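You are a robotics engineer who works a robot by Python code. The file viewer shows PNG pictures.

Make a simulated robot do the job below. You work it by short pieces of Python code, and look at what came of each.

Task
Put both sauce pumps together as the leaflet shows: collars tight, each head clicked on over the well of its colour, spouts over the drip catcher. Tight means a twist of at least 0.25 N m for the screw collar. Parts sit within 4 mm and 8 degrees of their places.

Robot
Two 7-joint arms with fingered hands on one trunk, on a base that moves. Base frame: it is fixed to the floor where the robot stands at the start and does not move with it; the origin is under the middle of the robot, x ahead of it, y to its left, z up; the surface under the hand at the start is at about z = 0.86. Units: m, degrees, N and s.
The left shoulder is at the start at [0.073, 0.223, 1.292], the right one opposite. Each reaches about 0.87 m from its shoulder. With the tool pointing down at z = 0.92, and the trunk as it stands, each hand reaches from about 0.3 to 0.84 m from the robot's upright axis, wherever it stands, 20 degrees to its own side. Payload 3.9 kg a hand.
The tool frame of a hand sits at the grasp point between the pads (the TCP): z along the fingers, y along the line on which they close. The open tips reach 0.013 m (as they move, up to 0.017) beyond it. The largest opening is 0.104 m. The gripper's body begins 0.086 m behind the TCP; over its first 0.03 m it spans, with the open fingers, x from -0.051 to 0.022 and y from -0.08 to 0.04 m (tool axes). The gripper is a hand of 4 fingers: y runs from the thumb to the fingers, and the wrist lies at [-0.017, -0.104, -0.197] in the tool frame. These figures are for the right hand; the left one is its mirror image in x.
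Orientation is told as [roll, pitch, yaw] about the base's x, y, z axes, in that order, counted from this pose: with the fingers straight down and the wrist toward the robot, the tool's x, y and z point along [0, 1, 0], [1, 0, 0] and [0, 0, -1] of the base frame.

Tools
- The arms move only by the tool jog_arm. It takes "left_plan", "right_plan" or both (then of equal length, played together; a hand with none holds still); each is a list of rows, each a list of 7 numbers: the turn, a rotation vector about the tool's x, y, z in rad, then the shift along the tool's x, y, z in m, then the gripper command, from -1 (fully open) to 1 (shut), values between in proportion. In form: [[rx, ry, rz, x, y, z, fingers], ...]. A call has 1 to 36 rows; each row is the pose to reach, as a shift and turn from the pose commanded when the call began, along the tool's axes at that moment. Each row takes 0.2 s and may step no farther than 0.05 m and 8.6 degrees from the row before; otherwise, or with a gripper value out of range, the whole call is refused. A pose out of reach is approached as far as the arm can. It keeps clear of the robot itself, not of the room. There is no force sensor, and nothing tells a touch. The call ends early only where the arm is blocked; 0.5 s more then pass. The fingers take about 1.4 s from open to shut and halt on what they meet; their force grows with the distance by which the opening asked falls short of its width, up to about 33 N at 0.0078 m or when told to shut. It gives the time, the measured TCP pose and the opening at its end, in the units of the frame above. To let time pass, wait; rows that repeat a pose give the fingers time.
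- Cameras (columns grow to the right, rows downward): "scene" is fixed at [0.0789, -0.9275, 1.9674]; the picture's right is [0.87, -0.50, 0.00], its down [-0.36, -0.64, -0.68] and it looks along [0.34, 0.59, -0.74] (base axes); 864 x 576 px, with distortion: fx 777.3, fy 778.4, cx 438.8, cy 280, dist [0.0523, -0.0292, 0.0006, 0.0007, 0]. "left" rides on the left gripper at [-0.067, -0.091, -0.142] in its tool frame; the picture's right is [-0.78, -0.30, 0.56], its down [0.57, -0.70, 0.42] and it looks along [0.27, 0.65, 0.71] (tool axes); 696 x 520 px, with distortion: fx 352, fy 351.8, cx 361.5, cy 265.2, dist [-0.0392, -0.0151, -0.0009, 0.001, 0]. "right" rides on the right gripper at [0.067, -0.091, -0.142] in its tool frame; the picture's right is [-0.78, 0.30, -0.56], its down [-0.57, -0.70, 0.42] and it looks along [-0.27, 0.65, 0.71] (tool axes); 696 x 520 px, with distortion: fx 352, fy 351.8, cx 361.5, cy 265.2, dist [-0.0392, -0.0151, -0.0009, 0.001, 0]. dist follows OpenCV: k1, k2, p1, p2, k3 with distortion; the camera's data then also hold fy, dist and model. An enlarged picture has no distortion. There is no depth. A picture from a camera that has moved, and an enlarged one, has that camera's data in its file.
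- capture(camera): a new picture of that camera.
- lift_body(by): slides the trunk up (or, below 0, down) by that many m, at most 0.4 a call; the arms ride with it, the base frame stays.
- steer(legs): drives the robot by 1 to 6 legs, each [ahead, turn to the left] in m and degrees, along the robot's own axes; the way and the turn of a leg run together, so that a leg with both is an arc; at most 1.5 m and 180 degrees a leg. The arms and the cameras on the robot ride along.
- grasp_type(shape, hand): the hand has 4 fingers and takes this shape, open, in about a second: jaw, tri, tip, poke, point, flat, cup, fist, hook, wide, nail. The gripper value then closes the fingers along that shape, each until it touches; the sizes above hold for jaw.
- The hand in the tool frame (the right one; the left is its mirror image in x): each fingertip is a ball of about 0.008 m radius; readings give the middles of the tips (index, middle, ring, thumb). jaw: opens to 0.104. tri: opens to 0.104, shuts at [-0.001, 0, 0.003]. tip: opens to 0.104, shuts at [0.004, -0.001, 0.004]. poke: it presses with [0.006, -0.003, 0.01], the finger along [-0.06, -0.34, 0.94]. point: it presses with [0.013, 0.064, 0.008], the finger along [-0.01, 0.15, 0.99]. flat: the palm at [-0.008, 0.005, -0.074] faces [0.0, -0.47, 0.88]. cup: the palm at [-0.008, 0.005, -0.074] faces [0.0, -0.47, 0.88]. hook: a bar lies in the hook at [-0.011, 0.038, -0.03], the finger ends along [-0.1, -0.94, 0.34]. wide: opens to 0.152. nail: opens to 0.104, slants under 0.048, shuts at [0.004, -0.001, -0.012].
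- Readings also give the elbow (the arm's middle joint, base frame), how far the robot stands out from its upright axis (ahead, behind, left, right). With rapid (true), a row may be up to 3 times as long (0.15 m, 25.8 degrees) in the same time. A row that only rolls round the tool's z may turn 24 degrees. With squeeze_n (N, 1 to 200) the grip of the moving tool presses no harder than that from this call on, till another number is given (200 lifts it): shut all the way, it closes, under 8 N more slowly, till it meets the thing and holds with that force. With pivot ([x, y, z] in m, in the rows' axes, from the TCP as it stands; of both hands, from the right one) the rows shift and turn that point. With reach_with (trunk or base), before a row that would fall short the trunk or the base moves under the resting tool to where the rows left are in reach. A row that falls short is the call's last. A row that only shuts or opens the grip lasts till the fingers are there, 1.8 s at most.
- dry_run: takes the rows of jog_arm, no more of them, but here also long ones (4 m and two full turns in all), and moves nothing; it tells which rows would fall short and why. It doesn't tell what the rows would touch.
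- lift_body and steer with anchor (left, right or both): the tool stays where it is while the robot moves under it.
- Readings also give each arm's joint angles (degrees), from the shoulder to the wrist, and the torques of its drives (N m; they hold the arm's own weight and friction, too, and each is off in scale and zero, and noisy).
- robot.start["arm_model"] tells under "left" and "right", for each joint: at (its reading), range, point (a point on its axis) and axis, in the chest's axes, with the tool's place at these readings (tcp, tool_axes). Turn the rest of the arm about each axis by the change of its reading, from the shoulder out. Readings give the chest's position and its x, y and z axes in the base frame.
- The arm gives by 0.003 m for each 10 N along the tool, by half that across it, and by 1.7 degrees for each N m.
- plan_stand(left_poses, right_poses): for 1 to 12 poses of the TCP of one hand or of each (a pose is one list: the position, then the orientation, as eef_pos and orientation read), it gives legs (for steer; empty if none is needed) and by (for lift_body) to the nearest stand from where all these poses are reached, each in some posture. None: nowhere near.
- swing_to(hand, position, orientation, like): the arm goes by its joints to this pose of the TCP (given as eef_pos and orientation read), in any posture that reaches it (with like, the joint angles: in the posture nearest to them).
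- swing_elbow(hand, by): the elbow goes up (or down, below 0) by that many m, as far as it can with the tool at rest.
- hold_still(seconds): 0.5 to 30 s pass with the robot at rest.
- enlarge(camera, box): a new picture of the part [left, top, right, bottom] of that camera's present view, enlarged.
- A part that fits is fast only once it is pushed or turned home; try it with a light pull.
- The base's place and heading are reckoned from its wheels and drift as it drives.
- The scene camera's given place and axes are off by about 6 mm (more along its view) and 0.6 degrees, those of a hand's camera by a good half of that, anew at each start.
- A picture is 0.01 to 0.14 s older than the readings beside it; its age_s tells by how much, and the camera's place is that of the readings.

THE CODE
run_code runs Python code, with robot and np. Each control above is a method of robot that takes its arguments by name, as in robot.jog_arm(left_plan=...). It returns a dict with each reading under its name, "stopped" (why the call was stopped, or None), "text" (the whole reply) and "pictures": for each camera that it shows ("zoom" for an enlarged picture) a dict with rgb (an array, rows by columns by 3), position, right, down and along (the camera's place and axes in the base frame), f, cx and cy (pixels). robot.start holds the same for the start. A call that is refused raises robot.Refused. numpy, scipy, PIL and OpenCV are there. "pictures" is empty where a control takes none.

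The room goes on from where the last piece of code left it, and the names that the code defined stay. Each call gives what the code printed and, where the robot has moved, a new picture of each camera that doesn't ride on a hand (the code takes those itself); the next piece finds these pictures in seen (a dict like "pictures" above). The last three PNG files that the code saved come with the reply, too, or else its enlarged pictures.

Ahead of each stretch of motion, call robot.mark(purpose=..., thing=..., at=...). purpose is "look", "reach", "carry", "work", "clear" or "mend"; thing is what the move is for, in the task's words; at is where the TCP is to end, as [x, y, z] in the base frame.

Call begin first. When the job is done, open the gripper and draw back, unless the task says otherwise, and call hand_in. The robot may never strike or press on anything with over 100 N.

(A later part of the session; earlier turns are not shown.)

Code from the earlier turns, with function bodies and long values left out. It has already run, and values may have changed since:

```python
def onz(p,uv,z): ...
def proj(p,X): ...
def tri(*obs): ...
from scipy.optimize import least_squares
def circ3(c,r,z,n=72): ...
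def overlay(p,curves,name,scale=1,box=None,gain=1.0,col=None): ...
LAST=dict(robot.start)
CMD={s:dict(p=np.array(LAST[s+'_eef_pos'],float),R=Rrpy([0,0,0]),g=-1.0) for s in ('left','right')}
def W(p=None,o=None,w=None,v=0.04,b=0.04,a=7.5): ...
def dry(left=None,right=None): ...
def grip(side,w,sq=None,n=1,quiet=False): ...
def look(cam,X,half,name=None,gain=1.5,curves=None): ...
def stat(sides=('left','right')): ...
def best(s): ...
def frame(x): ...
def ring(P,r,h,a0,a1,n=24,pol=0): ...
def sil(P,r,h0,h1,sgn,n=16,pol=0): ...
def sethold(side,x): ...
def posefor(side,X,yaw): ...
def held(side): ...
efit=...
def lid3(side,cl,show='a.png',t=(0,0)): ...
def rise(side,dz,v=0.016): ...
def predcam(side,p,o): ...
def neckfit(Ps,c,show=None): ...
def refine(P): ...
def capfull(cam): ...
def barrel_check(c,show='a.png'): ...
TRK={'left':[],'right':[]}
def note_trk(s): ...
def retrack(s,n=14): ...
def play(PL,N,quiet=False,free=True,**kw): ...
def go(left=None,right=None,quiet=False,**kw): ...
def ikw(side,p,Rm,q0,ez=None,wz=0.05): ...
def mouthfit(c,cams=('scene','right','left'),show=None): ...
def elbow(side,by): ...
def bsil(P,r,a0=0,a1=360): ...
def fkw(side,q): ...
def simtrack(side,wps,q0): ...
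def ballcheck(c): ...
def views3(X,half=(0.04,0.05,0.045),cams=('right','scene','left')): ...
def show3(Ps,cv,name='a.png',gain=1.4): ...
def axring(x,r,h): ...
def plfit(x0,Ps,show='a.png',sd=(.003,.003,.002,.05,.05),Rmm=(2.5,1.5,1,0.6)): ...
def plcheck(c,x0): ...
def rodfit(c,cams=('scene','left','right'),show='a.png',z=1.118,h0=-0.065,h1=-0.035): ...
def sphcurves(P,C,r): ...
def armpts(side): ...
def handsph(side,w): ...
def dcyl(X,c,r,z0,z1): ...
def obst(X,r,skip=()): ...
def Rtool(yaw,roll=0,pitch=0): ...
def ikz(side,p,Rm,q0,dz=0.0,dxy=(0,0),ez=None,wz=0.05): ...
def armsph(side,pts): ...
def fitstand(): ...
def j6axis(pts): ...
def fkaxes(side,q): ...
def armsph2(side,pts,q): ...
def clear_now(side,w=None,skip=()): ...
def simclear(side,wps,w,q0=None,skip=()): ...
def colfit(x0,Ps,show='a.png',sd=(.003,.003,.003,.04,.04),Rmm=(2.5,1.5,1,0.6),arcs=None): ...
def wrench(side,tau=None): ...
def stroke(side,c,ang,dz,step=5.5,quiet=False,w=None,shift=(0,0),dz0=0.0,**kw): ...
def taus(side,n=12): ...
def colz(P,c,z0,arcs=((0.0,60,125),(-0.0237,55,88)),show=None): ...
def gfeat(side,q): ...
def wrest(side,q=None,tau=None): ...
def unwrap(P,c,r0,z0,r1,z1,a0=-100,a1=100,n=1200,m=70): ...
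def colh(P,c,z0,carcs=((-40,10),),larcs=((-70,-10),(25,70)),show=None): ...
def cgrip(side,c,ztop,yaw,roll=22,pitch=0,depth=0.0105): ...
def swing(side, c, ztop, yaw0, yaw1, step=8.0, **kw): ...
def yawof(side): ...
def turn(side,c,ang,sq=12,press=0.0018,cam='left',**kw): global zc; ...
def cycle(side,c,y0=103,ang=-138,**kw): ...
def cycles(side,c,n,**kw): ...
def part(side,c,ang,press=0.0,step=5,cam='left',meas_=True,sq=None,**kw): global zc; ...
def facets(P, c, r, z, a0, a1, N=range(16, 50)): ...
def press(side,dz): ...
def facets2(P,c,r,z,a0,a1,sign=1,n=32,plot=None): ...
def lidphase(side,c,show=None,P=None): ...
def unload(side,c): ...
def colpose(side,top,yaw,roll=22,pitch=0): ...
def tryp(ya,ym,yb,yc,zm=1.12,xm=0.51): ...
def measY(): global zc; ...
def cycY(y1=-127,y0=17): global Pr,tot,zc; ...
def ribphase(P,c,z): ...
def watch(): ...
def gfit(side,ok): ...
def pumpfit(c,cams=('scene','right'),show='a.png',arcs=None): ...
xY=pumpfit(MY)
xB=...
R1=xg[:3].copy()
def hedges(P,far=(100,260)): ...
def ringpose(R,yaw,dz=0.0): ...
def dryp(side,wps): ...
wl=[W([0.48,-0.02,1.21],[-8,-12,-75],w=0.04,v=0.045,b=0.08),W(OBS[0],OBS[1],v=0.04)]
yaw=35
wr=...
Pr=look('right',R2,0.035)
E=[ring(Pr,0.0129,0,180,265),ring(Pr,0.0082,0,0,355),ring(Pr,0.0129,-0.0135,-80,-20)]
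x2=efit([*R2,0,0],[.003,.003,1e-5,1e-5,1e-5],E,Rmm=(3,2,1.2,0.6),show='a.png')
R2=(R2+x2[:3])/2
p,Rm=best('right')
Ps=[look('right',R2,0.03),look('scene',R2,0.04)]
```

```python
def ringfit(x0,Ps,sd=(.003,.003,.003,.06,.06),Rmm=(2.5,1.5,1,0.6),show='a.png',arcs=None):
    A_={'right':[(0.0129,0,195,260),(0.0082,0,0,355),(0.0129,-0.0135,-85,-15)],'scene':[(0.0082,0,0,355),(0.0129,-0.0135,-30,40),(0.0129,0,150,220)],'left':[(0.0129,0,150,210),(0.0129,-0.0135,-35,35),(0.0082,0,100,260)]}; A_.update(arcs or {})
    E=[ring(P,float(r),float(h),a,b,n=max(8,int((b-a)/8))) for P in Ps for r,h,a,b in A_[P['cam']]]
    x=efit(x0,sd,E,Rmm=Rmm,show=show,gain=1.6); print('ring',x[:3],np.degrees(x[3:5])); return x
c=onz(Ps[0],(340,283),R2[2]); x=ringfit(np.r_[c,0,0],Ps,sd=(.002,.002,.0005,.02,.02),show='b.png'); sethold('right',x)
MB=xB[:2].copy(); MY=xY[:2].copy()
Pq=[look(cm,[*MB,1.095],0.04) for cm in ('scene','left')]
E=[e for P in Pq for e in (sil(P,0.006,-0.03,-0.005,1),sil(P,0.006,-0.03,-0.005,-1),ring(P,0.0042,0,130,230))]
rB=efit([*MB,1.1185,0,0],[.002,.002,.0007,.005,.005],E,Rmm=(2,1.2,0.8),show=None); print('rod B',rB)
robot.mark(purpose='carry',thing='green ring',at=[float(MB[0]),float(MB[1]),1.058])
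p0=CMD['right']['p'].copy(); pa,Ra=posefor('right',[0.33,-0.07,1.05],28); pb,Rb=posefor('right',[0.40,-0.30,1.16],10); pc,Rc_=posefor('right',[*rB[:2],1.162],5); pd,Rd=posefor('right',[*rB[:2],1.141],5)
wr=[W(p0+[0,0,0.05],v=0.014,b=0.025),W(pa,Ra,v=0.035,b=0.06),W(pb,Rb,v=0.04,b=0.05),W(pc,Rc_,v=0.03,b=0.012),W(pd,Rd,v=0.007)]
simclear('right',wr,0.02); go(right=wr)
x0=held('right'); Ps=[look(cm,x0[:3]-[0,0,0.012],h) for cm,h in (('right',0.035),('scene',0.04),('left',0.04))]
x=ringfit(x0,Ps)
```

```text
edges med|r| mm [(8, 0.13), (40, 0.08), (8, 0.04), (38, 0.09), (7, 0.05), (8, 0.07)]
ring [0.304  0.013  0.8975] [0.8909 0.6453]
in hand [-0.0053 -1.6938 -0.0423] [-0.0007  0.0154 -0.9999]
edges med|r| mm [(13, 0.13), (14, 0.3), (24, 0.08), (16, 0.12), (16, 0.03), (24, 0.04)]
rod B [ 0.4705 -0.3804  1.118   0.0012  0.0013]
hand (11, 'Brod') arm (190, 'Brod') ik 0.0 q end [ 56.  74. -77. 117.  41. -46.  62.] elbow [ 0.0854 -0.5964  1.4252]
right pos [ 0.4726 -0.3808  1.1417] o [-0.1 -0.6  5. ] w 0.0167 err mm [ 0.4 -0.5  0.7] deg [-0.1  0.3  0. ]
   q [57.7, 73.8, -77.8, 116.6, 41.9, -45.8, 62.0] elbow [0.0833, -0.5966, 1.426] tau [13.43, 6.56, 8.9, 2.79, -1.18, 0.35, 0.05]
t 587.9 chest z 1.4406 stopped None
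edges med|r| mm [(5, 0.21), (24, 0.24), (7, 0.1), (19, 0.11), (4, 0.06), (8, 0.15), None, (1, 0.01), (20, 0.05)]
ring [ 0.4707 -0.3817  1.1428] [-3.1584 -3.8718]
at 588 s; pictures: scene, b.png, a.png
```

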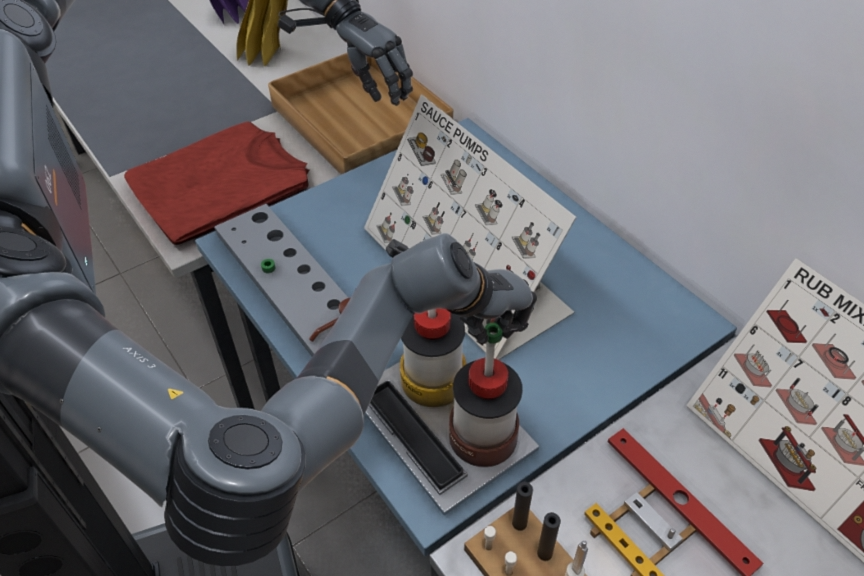

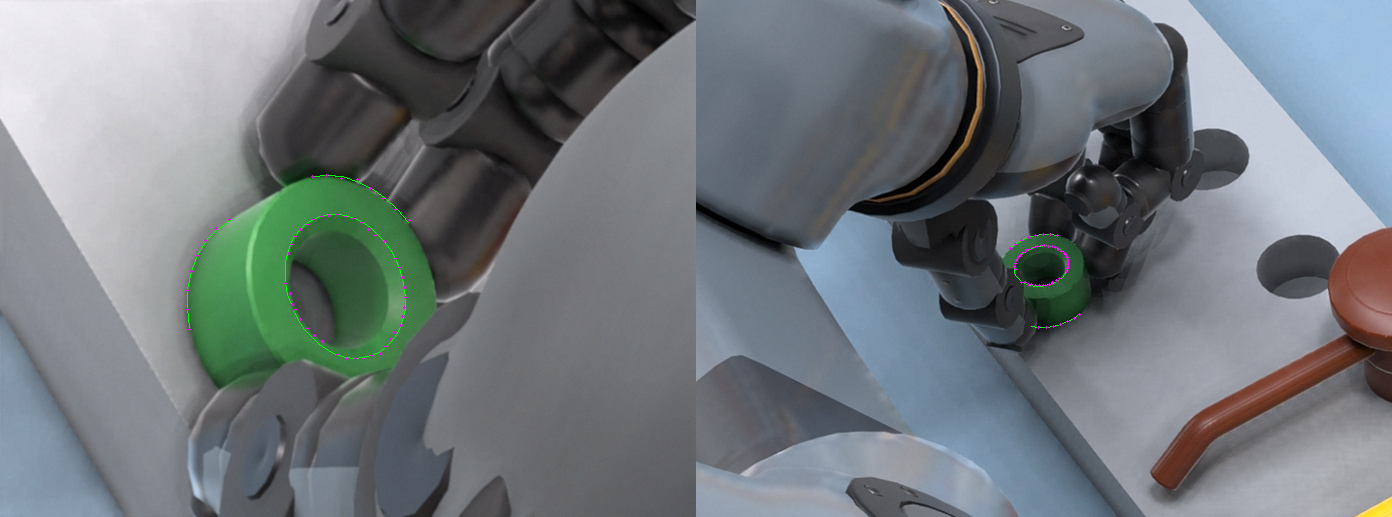

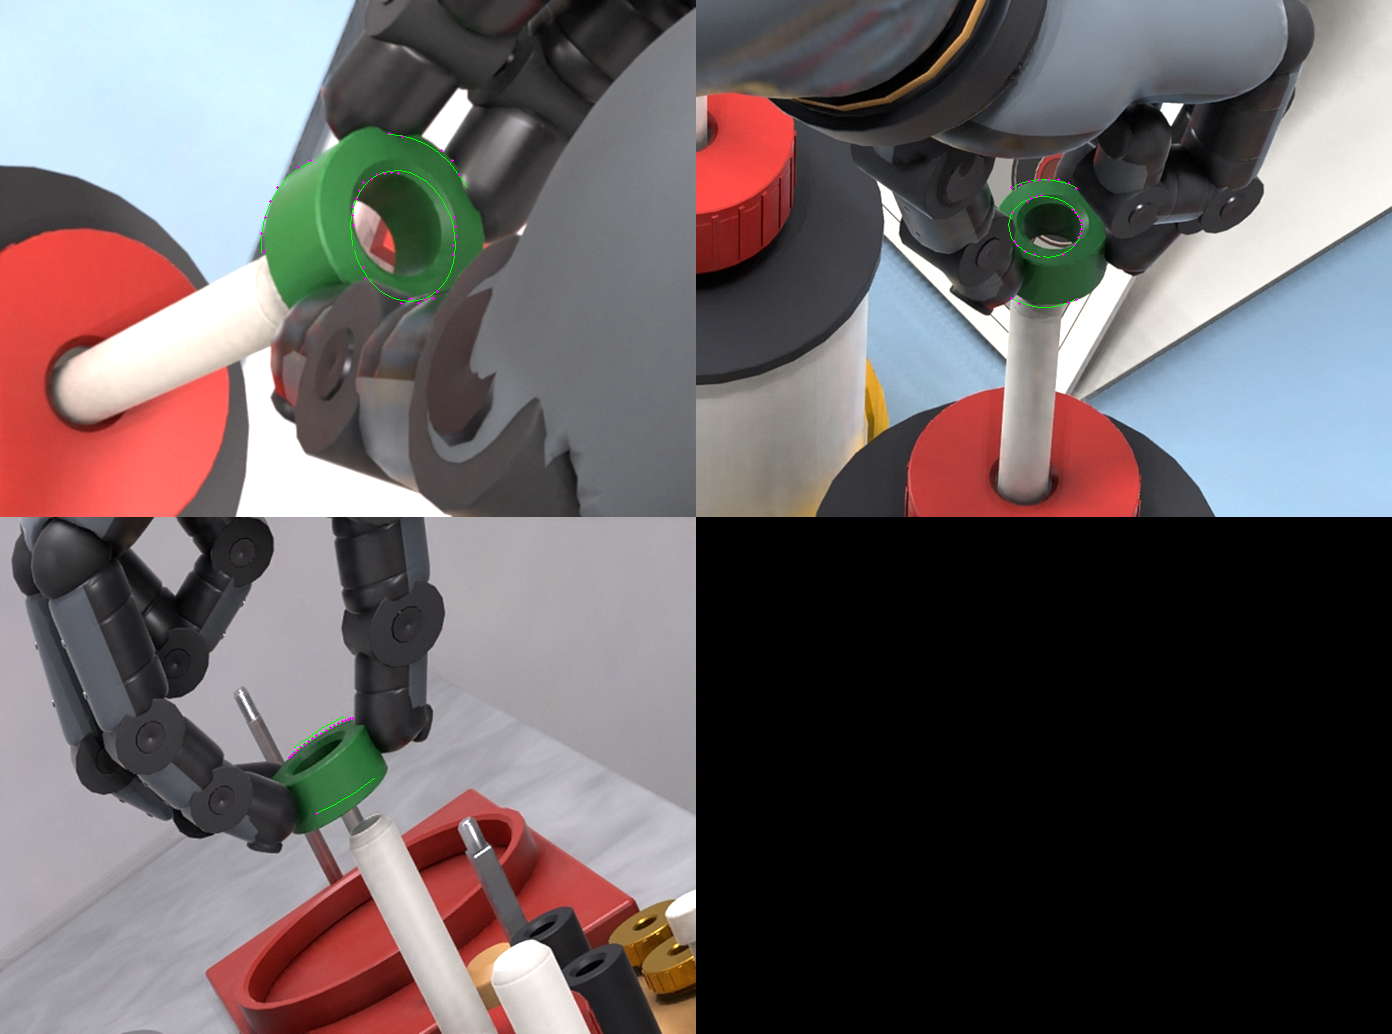

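```python
c=tri((Ps[0],(401,222)),(Ps[1],(1052-696+84,221+29)),(Ps[2],(322,749-517)))[0]; print(c)
x=ringfit(np.r_[c,-0.1,0],Ps,sd=(.002,.002,.002,.15,.15),Rmm=(1.6,1.2,0.8,0.6),arcs={'left':[(0.0129,0,150,210),(0.0129,-0.0135,-45,70),(0.0082,0,100,260)]})
print(LAST['right_fingertips'],'rod',rB[:3],'ring bottom',x[:3]-0.014*frame(x)[2])
```

```text
[ 0.4724 -0.3807  1.1416]
edges med|r| mm [(5, 0.18), (32, 0.12), (7, 0.1), (25, 0.09), (7, 0.13), (7, 0.14), (2, 0.1), (6, 0.12), (15, 0.13)]
ring [ 0.4724 -0.3809  1.1418] [-9.6011  1.2045]
[[0.0086, 0.0165, 0.0039], [-0.0108, 0.0136, 0.0042], [-0.0296, -0.005, -0.064], [0.0, -0.0191, 0.0022]] rod [ 0.4705 -0.3804  1.118 ] ring bottom [ 0.4747 -0.3811  1.128 ]
at 588 s; pictures: a.png
```

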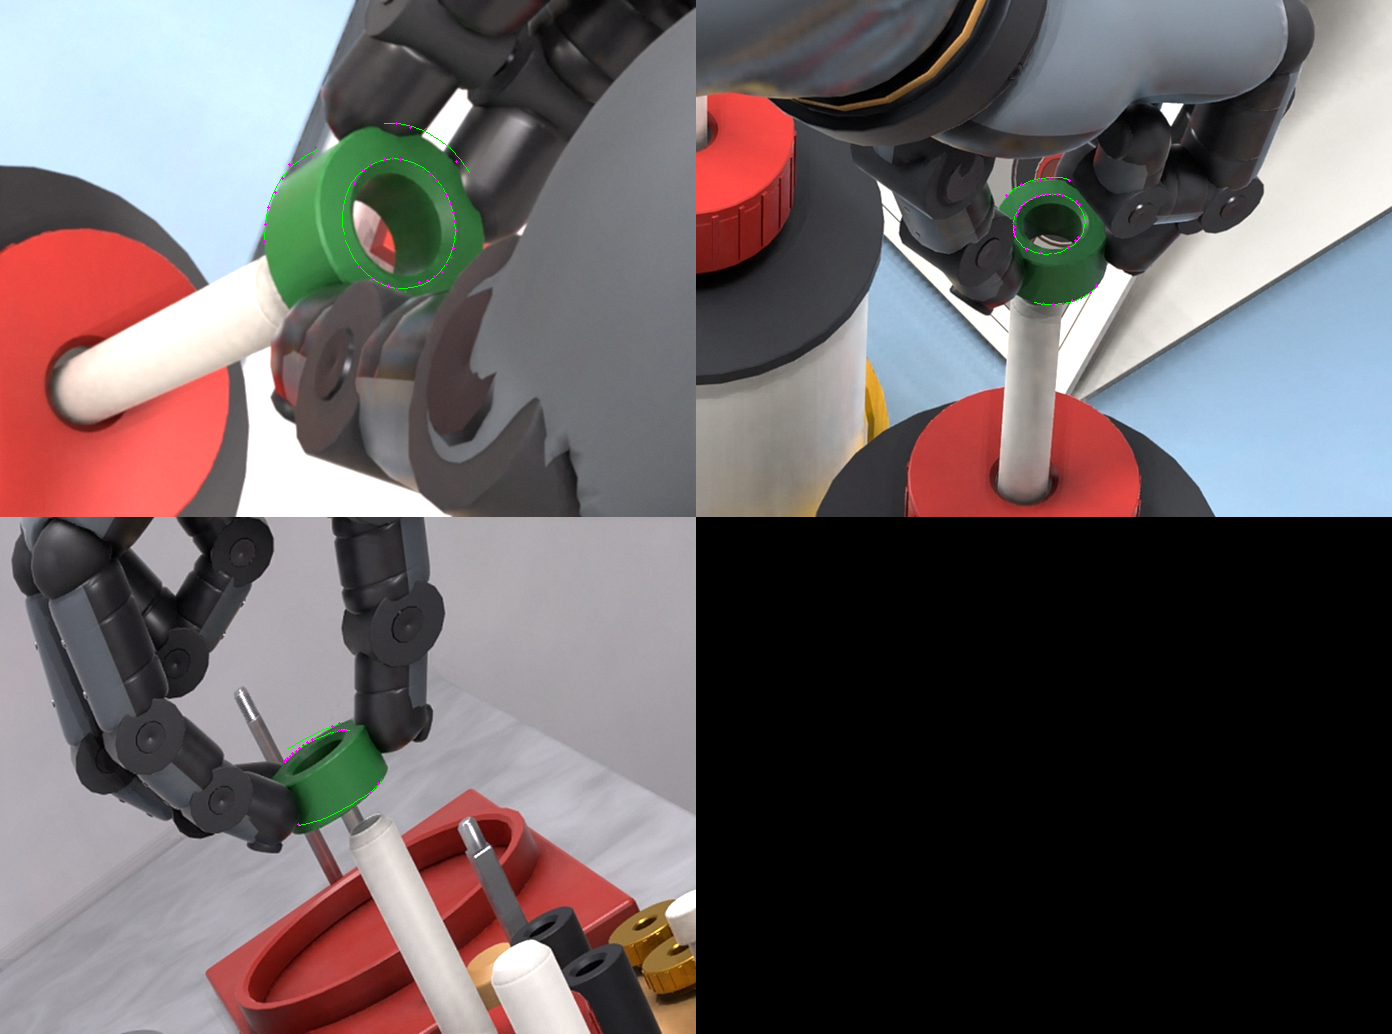

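```python
x=ringfit(np.r_[c-[0,0,0.0012],-0.13,0],Ps[1:],sd=(.002,.002,.002,.15,.15),Rmm=(1.4,1.0,0.8,0.5),arcs={'left':[(0.0129,0,140,220),(0.0129,-0.0135,-60,80),(0.0082,0,100,260)],'scene':[(0.0082,0,0,355),(0.0129,-0.0135,-10,70),(0.0129,0,90,220)]},show=None)
cv=[axring(x,0.0129,0),axring(x,0.0129,-0.0135),axring(x,0.0082,0),axring(rB,0.0042,0),axring(rB,0.006,-0.003),circ3(MB,0.0084,1.043)]
show3(Ps,cv,'a.png',gain=1.6); print('ring bottom',x[:3]-0.014*frame(x)[2])
```

```text
edges med|r| mm [(29, 0.11), (8, 0.09), (7, 0.13), (7, 0.11), (9, 0.08), (8, 0.1)]
ring [ 0.4726 -0.3796  1.1403] [-11.6273   2.7765]
ring bottom [ 0.4753 -0.3803  1.1266]
at 588 s; pictures: a.png
```

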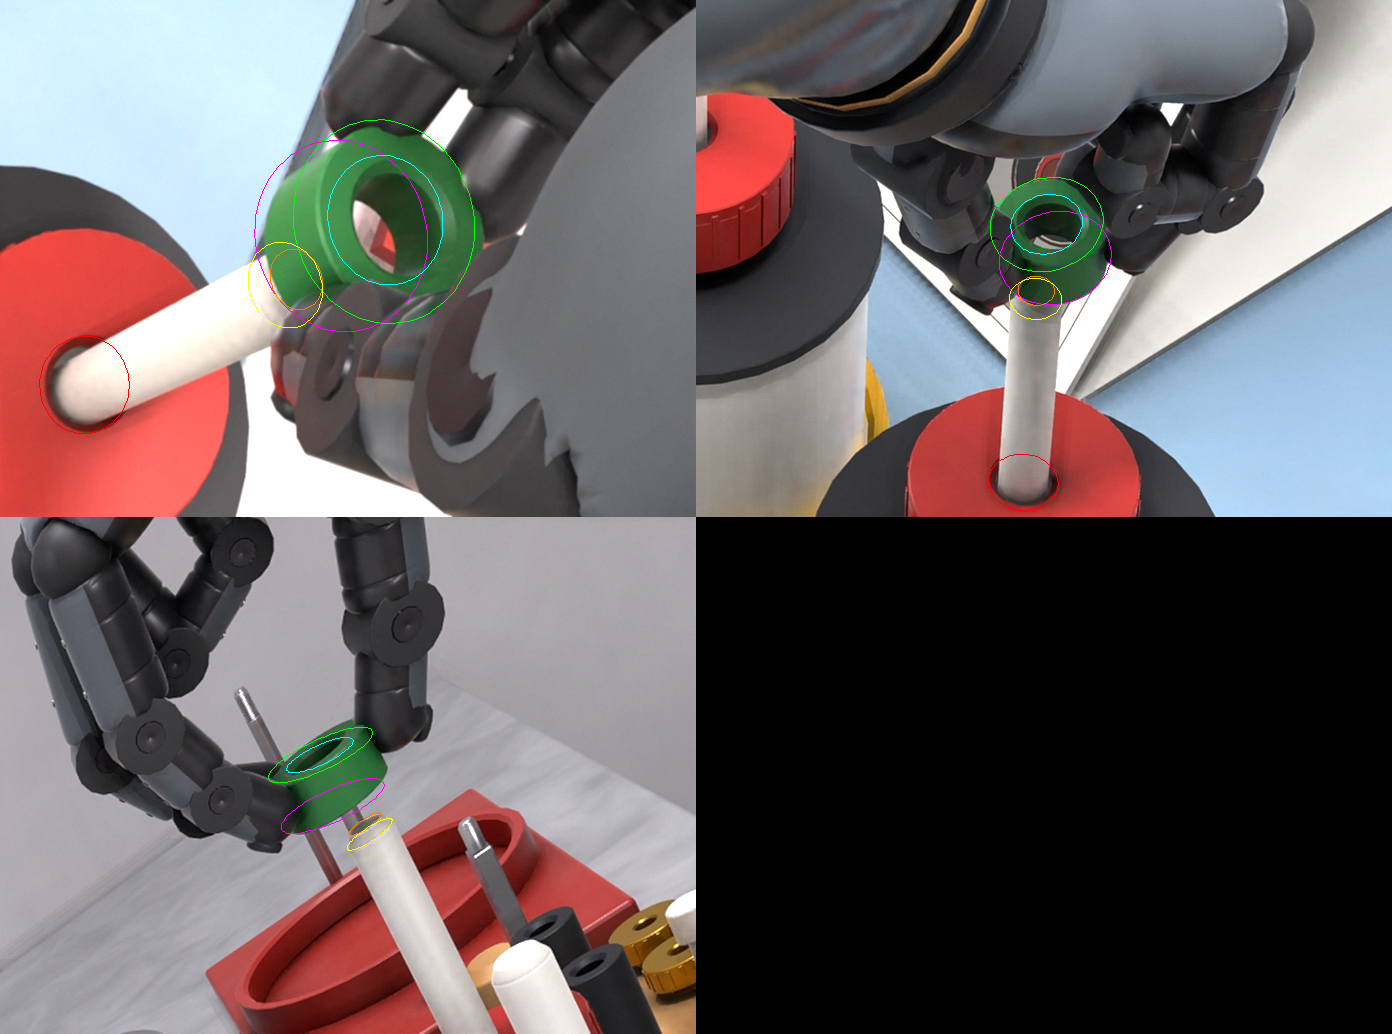

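```python
AR={'right':[(0.0129,0,235,275),(0.0082,0,0,355),(0.0129,-0.0135,-80,-10)],'left':[(0.0129,0,150,205),(0.0129,-0.0135,-45,75)],'scene':[(0.0082,0,0,355),(0.0129,-0.0135,-10,70),(0.0129,0,130,220)]}
for tx,ty in ((0,0),(-0.04,0.04),(-0.04,0.1)):
    x=ringfit(np.r_[c-[0,0,0.0007],tx,ty],Ps,sd=(.002,.002,.002,.1,.1),Rmm=(1.2,1.0,0.8,0.6,0.5),arcs=AR,show=None)
cv=[axring(x,0.0129,0),axring(x,0.0129,-0.0135),axring(x,0.0082,0),axring(rB,0.0042,0)]
show3(Ps,cv,'a.png',gain=1.6); print('ring bottom',x[:3]-0.014*frame(x)[2])
```

```text
edges med|r| mm [(7, 0.11), (22, 0.1), (1, 0.15), (16, 0.11), (2, 0.1), (5, 0.18), (5, 0.22), (10, 0.06)]
ring [ 0.4718 -0.3799  1.141 ] [3.035  0.8959]
edges med|r| mm [(6, 0.09), (23, 0.13), (1, 0.14), (16, 0.1), (4, 0.21), (6, 0.1), (6, 0.23), (10, 0.07)]
ring [ 0.4719 -0.3798  1.1411] [2.5804 1.0227]
edges med|r| mm [(6, 0.13), (29, 0.07), (7, 0.11), (22, 0.1), (8, 0.07), (8, 0.13), (1, 0.22), (9, 0.08)]
ring [ 0.4721 -0.3804  1.1421] [-6.5975  5.7727]
ring bottom [ 0.4737 -0.3818  1.1283]
at 588 s; pictures: a.png
```

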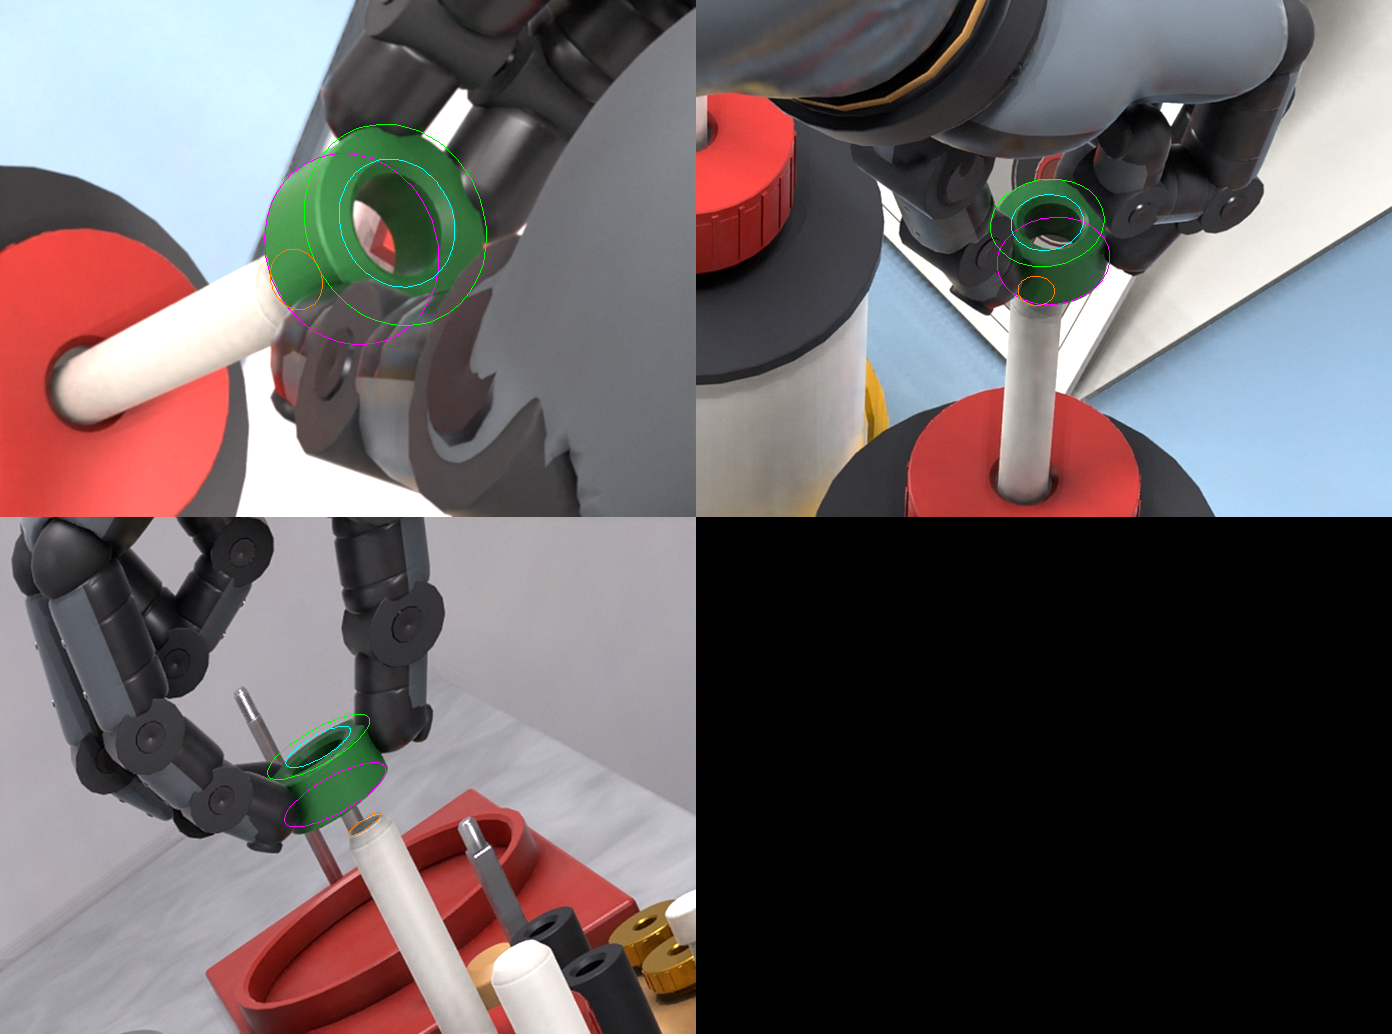

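```python
BX=[(245,105,505,335),(355,190,525,340),(250,180,420,330)]
for P,b,nm,s in zip(Ps,BX,('a.png','b.png','c.png'),(3,5,5)): overlay(P,[],nm,scale=s,box=b,gain=2.2)
```

```text
at 588 s; pictures: a.png, b.png, c.png
```

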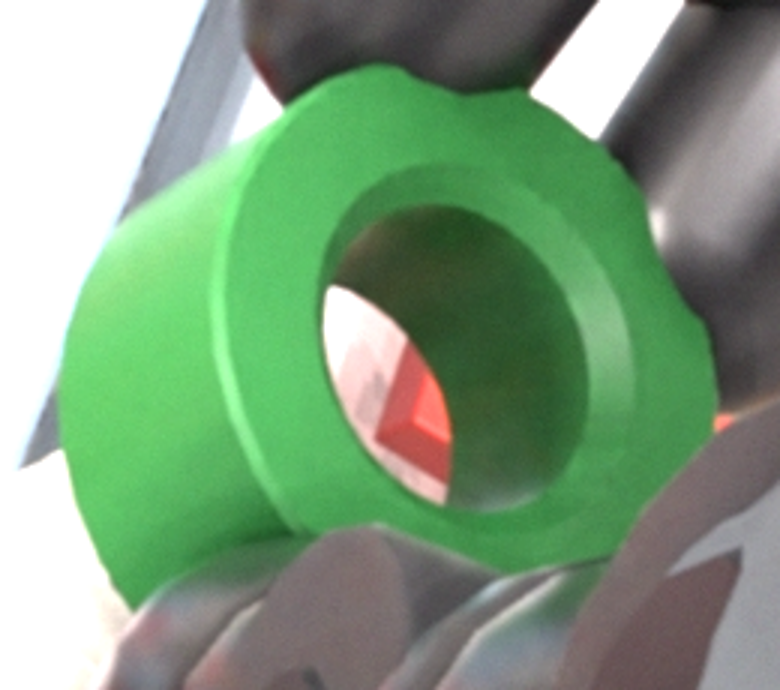

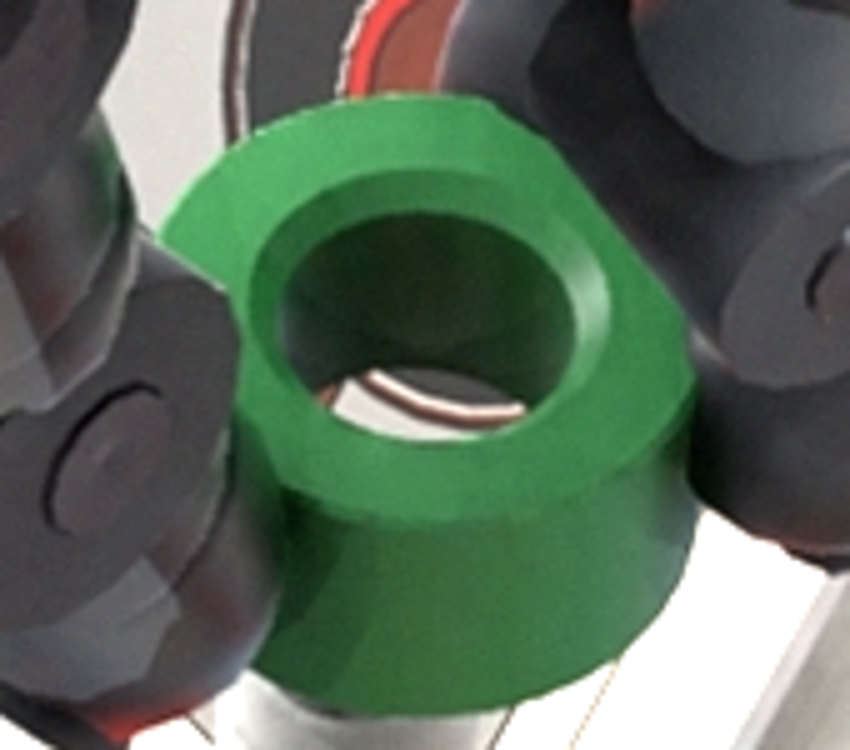

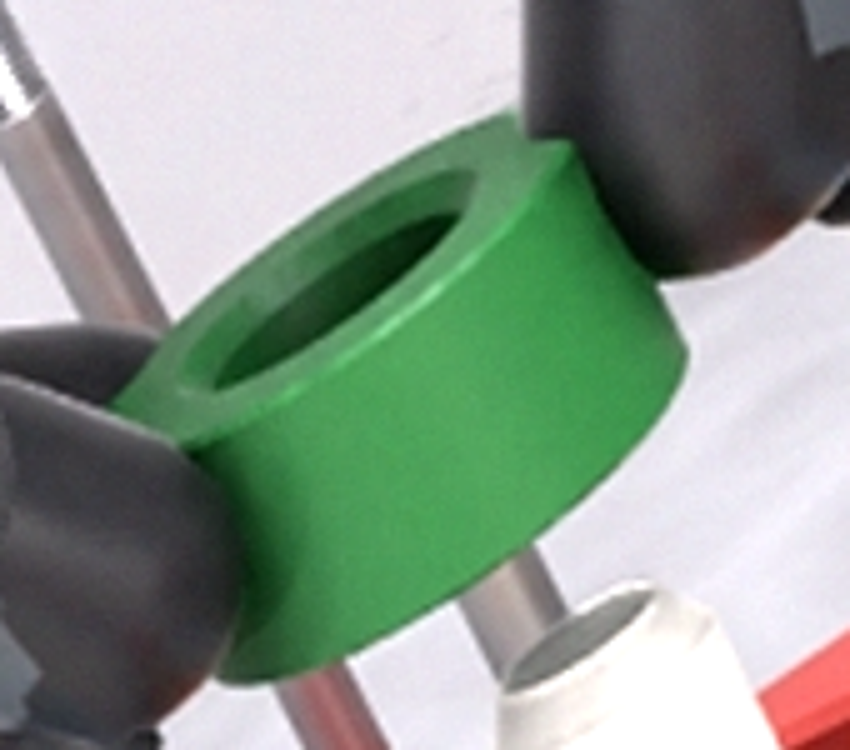

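```python
def ptfit(x0,groups,sd):
    def res(x):
        out=[(x-x0)/np.array(sd)]
        for P,r,h,uv in groups:
            rr=x[r] if isinstance(r,int) else r; hh=x[h] if isinstance(h,int) else h
            e1,e2,a=frame(x); t=np.linspace(0,2*np.pi,721)[:,None]; C=proj(P,x[:3]+hh*a+rr*(np.cos(t)*e1+np.sin(t)*e2)); sc=np.linalg.norm(x[:3]-P['position'])/P['f']
            for p in uv:
                i=np.argmin(np.linalg.norm(C[:-1]-p,axis=1)); d=C[i+1]-C[i]; n=np.array([-d[1],d[0]])/np.linalg.norm(d); out.append([(p-C[i])@n*sc/0.0002])
        return np.concatenate(out)
    s=least_squares(res,np.array(x0,float),x_scale=np.array(sd),loss='soft_l1',diff_step=None); print('rms mm',np.sqrt(np.mean(s.fun[len(x0):]**2))*0.2); return s.x
def U_(k,pts): s=(3,5,5)[k]; return (np.array(pts,float)+0.5)/s-0.5+BX[k][:2]
G=[(Ps[0],0.0082,0.0,U_(0,[(440,163),(370,185),(520,188),(600,265),(633,370),(600,505)])),(Ps[0],5,6,U_(0,[(440,205),(520,237),(580,330),(585,420),(545,492)])),
(Ps[0],0.0128,-0.0003,U_(0,[(218,300),(235,190),(290,108),(570,118),(715,400),(250,470)])),(Ps[0],0.0128,7,U_(0,[(62,400),(75,320),(110,240),(100,550)])),
(Ps[1],0.0082,0.0,U_(1,[(430,170),(300,205),(248,305),(608,310),(550,205)])),(Ps[1],5,6,U_(1,[(430,212),(280,320),(575,330),(520,243)])),
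(Ps[1],0.0128,-0.0003,U_(1,[(400,93),(250,135),(170,225),(430,525),(620,465),(693,370)])),(Ps[1],0.0128,7,U_(1,[(400,716),(560,683),(650,625),(290,688)])),
(Ps[2],0.0128,-0.0003,U_(2,[(400,165),(300,222),(200,305),(490,120),(300,390),(440,288),(520,205)])),(Ps[2],0.0128,7,U_(2,[(250,686),(350,655),(500,560),(600,480),(670,400)]))]
x=ptfit(np.r_[c,0,0,0.0064,-0.0018,-0.0135],G,[.003,.003,.003,.2,.2,.001,.001,.001]); print(x,np.degrees(x[3:5]))
cv=[axring(x,0.0129,0),axring(x,0.0129,x[7]),axring(x,0.0082,0),axring(rB,0.0042,0)]
show3(Ps,cv,'a.png',gain=1.6); print('ring bottom',x[:3]-0.014*frame(x)[2])
```

```text
rms mm 0.388362002333299
[ 0.4733 -0.3809  1.1415 -0.0132  0.0235  0.0067 -0.0011 -0.0139] [-0.7541  1.3456]
ring bottom [ 0.4735 -0.3812  1.1275]
at 588 s; pictures: a.png
```

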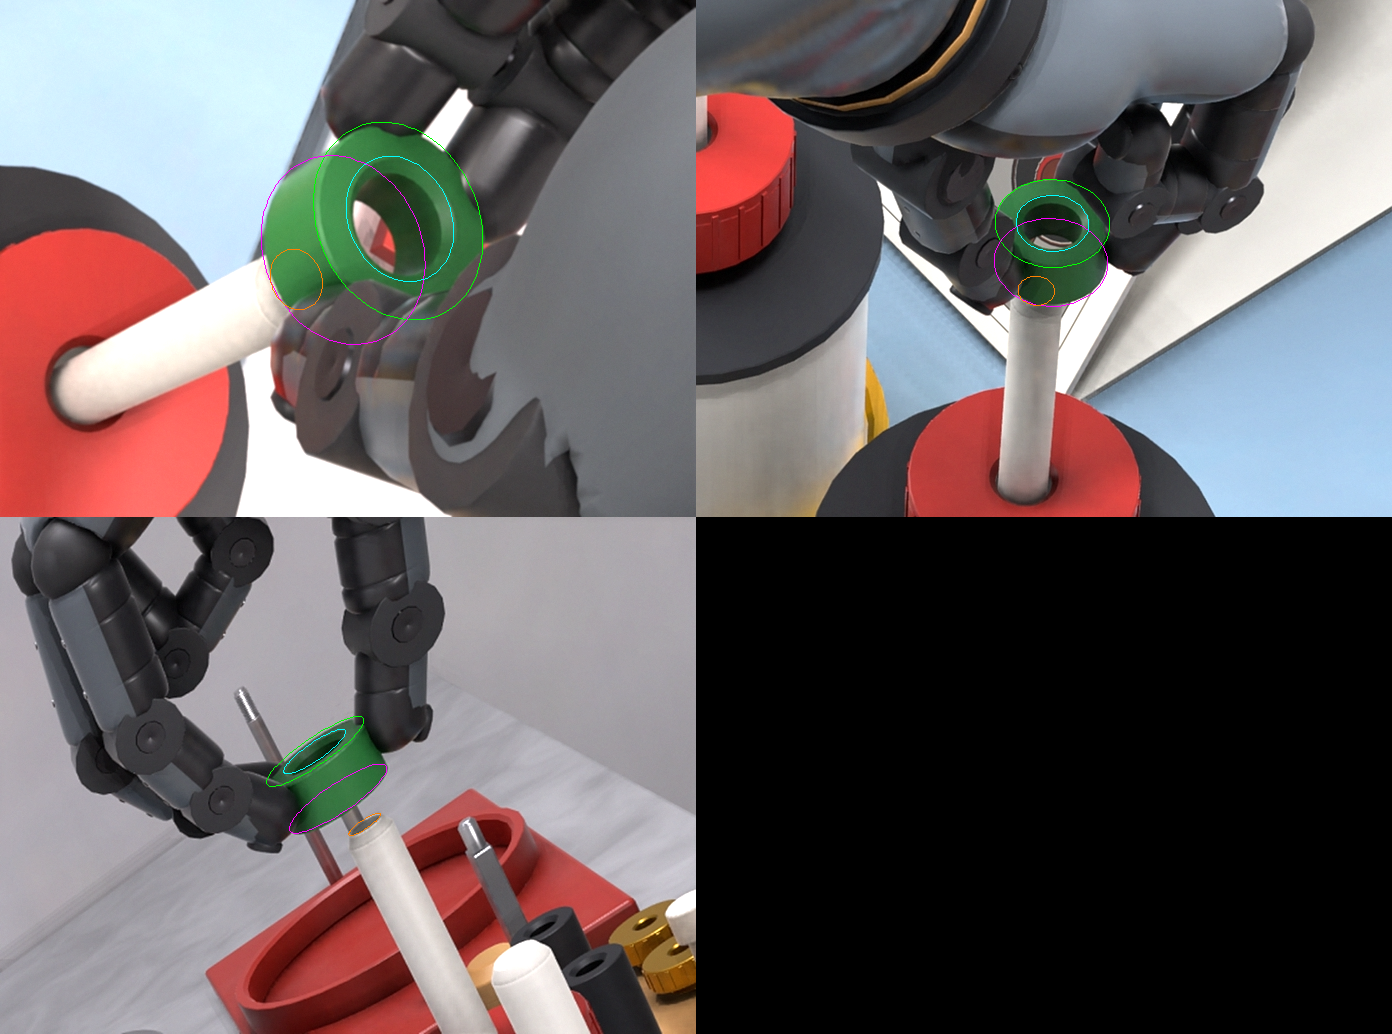

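```python
p=CMD['right']['p']+[-0.0026,0.0005,0]
go(right=[W(p+[0,0,-0.005],v=0.003,b=0.001),W(p+[0,0,-0.027],v=0.004)]); wrest('right')
x0=np.array([*rB[:2],1.1415-0.027,0,0]); Ps=[look(cm,x0[:3]-[0,0,0.012],h) for cm,h in (('right',0.035),('scene',0.04),('left',0.04))]
show3(Ps,[axring(x0,0.0129,0),axring(x0,0.0129,-0.0139),axring(rB,0.0042,0)],'a.png',gain=1.6)
```

```text
right pos [ 0.4695 -0.3816  1.1146] o [-0.1 -0.6  5. ] w 0.0165 err mm [-0.1 -1.8  0.6] deg [-0.1  0.3  0. ]
   q [54.5, 71.9, -78.4, 114.5, 37.5, -44.0, 63.5] elbow [0.0817, -0.5943, 1.4137] tau [13.38, 6.61, 8.33, 2.75, -1.14, 0.38, 0.12]
t 590.0 chest z 1.4407 stopped None
hand exerts F [ 2.2  0.6 -1.9] M [-0.03 -0.03 -0.11] sd [1.35 0.6  1.04 0.12 0.14 0.08] res [-0.   -0.43 -0.18 -0.34 -0.07  0.08  0.1 ]
at 590 s; pictures: scene, a.png
```

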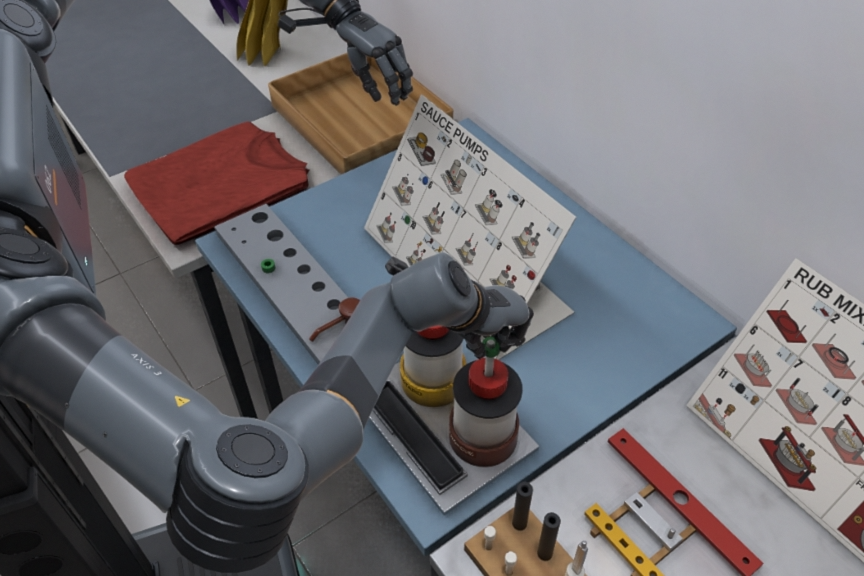

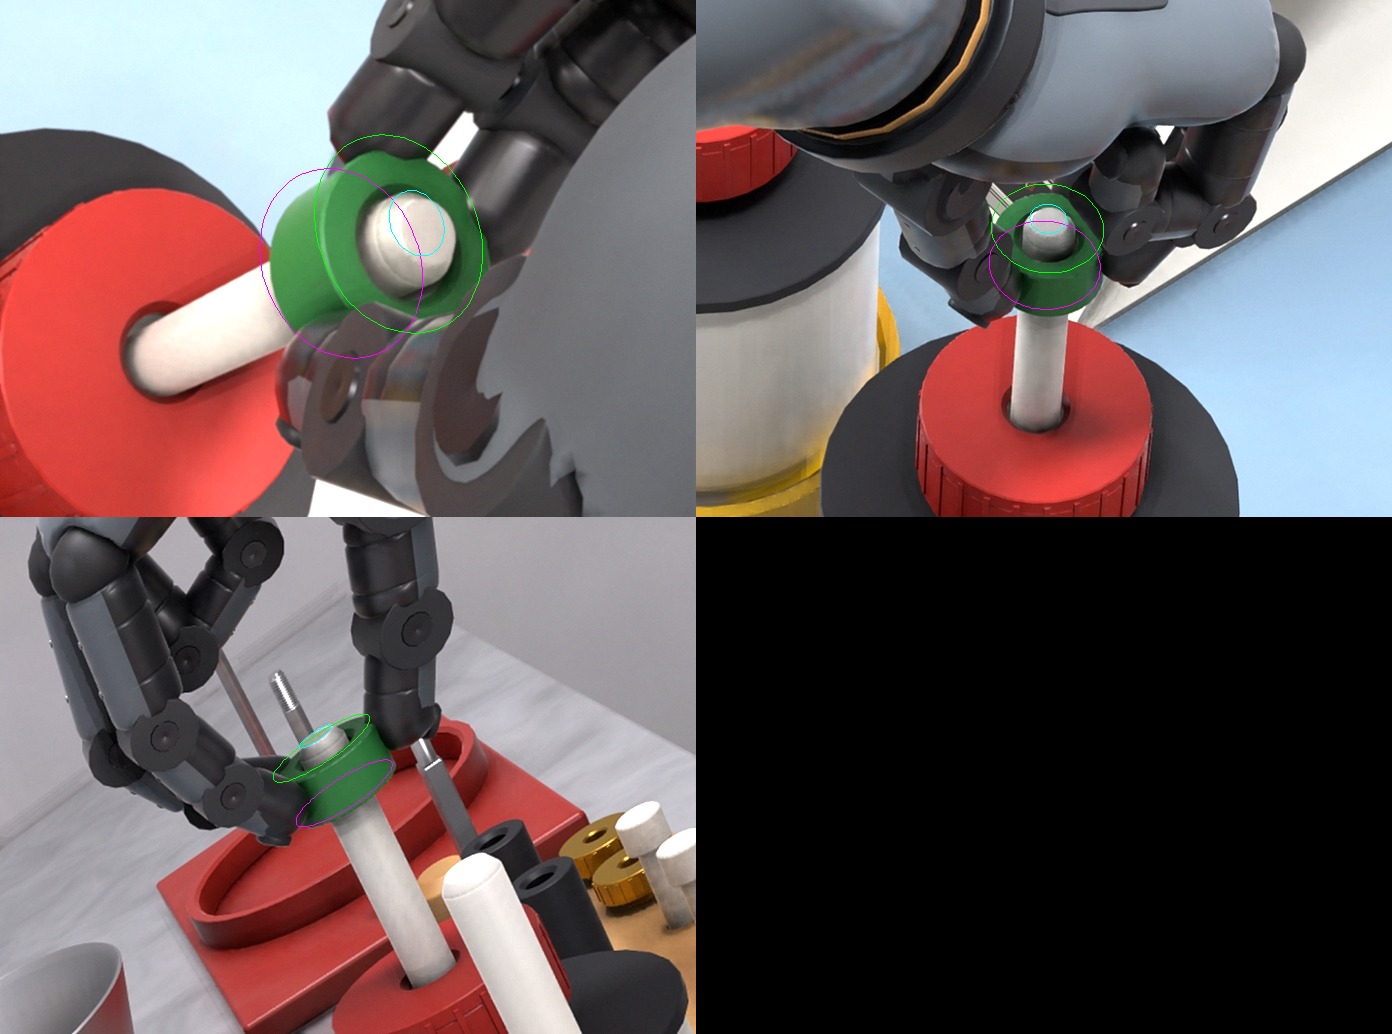

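```python
p=CMD['right']['p']+[0.0002,0.0009,0]
go(right=[W(p+[0,0,-0.012],v=0.007,b=0.003),W(p+[0,0,-0.049],v=0.011,b=0.003),W(p+[0,0,-0.0574],v=0.004)]); wrest('right')
robot.mark(purpose='clear',thing='green ring',at=[float(MB[0]),float(MB[1]),1.15])
grip('right',0.046,quiet=True)
x0=np.array([*rB[:2],1.057,0,0]); Ps=[look(cm,x0[:3]+[0,0,0.005],h) for cm,h in (('right',0.045),('scene',0.05),('left',0.05))]
show3(Ps,[axring(x0,0.0129,0),axring(x0,0.0129,-0.0139),axring(rB,0.0042,0)],'a.png',gain=1.6)
```

```text
right pos [ 0.471  -0.3796  1.0574] o [ 0.  -0.7  5. ] w 0.0164 err mm [ 1.2 -0.7  0.8] deg [0.  0.2 0.1]
   q [48.8, 66.3, -79.0, 107.8, 29.6, -40.6, 65.9] elbow [0.0863, -0.5828, 1.3771] tau [11.0, 7.21, 6.68, 3.35, -0.66, 0.12, -0.01]
t 592.1 chest z 1.4418 stopped None
hand exerts F [-0.4 -0.4 -3.5] M [ 0.09 -0.04  0.04] sd [1.44 0.59 1.21 0.12 0.14 0.08] res [-2.47  0.09 -1.57 -0.37  0.36 -0.16 -0.03]
at 594 s; pictures: scene, a.png
```

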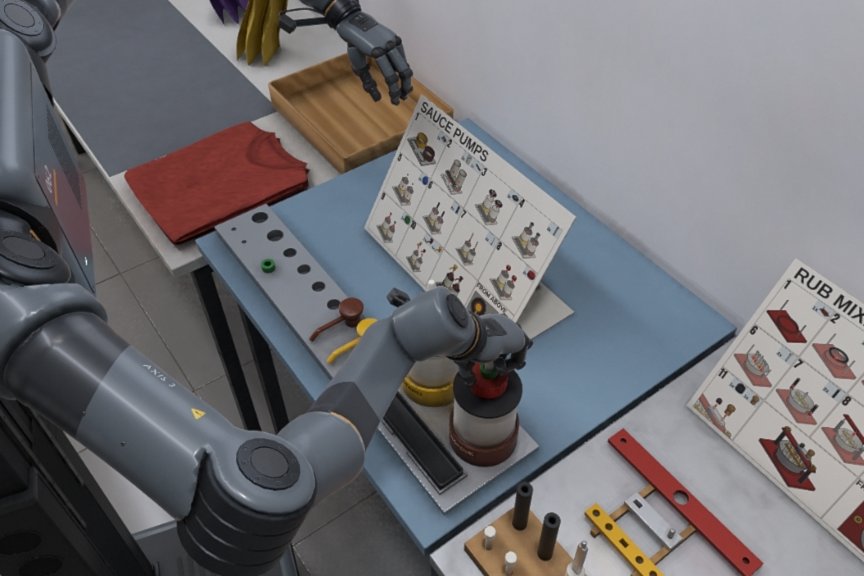

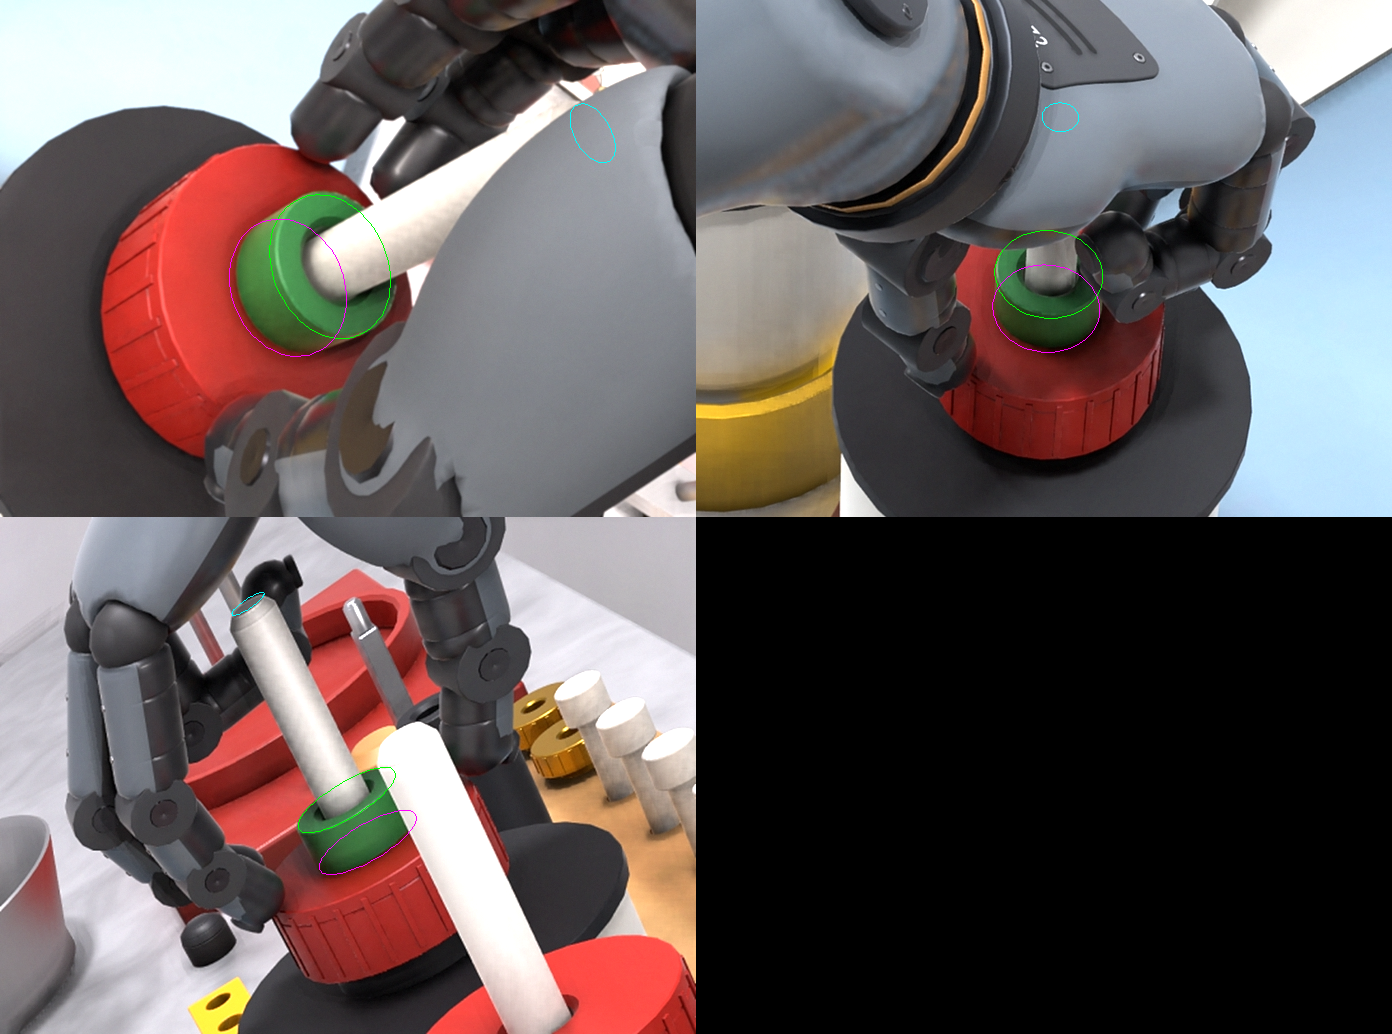

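```python
rise('right',0.098,0.018)
yaw=40; robot.mark(purpose='reach',thing='green ring',at=list(map(float,ringpose(R1,yaw))))
wr=[W([0.39,-0.2,1.16],[0,0,20],w=0.04,v=0.04,b=0.08),W(ringpose(R1,yaw,0.09),[0,0,yaw],v=0.045,b=0.03),W(ringpose(R1,yaw,0.028),v=0.012)]
simclear('right',wr,0.046); dry(right=wr); go(right=wr)
Pr=look('right',R1,0.035)
E=[ring(Pr,0.0129,0,180,265),ring(Pr,0.0082,0,0,355),ring(Pr,0.0129,-0.0135,-80,-20)]
x2=efit([*R1,0,0],[.003,.003,1e-5,1e-5,1e-5],E,Rmm=(3,2,1.2,0.6),show='a.png'); print(x2[:3],R1)
print([np.round((e[2]-e[0])*1e3,1) for e in TRK['right']])
```

```text
hand (26, 'Yrod') arm (207, 'Brod') ik 0.0 q end [  52.   -8. -104.   68.   13.  -47.   75.] elbow [ 0.1754 -0.268   1.2495]
20 rows: every row is in reach
right fingertips at the last pose, as now bent (base frame): [[0.324, 0.155, 0.921], [0.338, 0.139, 0.921], [0.321, 0.1, 0.979], [0.282, 0.107, 0.923]]
right pos [0.3046 0.1297 0.9257] o [ 0.2  0.  39.9] w 0.0393 err mm [-0.6 -1.2  0.6] deg [ 0.2  0.1 -0.1]
   q [51.2, -7.8, -103.9, 68.2, 12.7, -47.1, 74.8] elbow [0.1724, -0.2674, 1.25] tau [9.69, -4.52, 5.94, 5.86, -1.19, 0.14, 0.09]
t 600.1 chest z 1.4405 stopped None
edges med|r| mm [(24, 0.08), (24, 0.11), (24, 0.03)]
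[0.3055 0.1318 0.8973] [0.3055 0.1305 0.8973]
[array([ 0. , -1.5,  0.7]), array([ 0.4, -0.5,  0.7]), array([-0.1, -1.8,  0.6]), array([ 1.2, -0.7,  0.8]), array([-0. , -1.9,  0.2]), array([-0.6, -1.2,  0.6])]
at 600 s; pictures: scene, a.png
```

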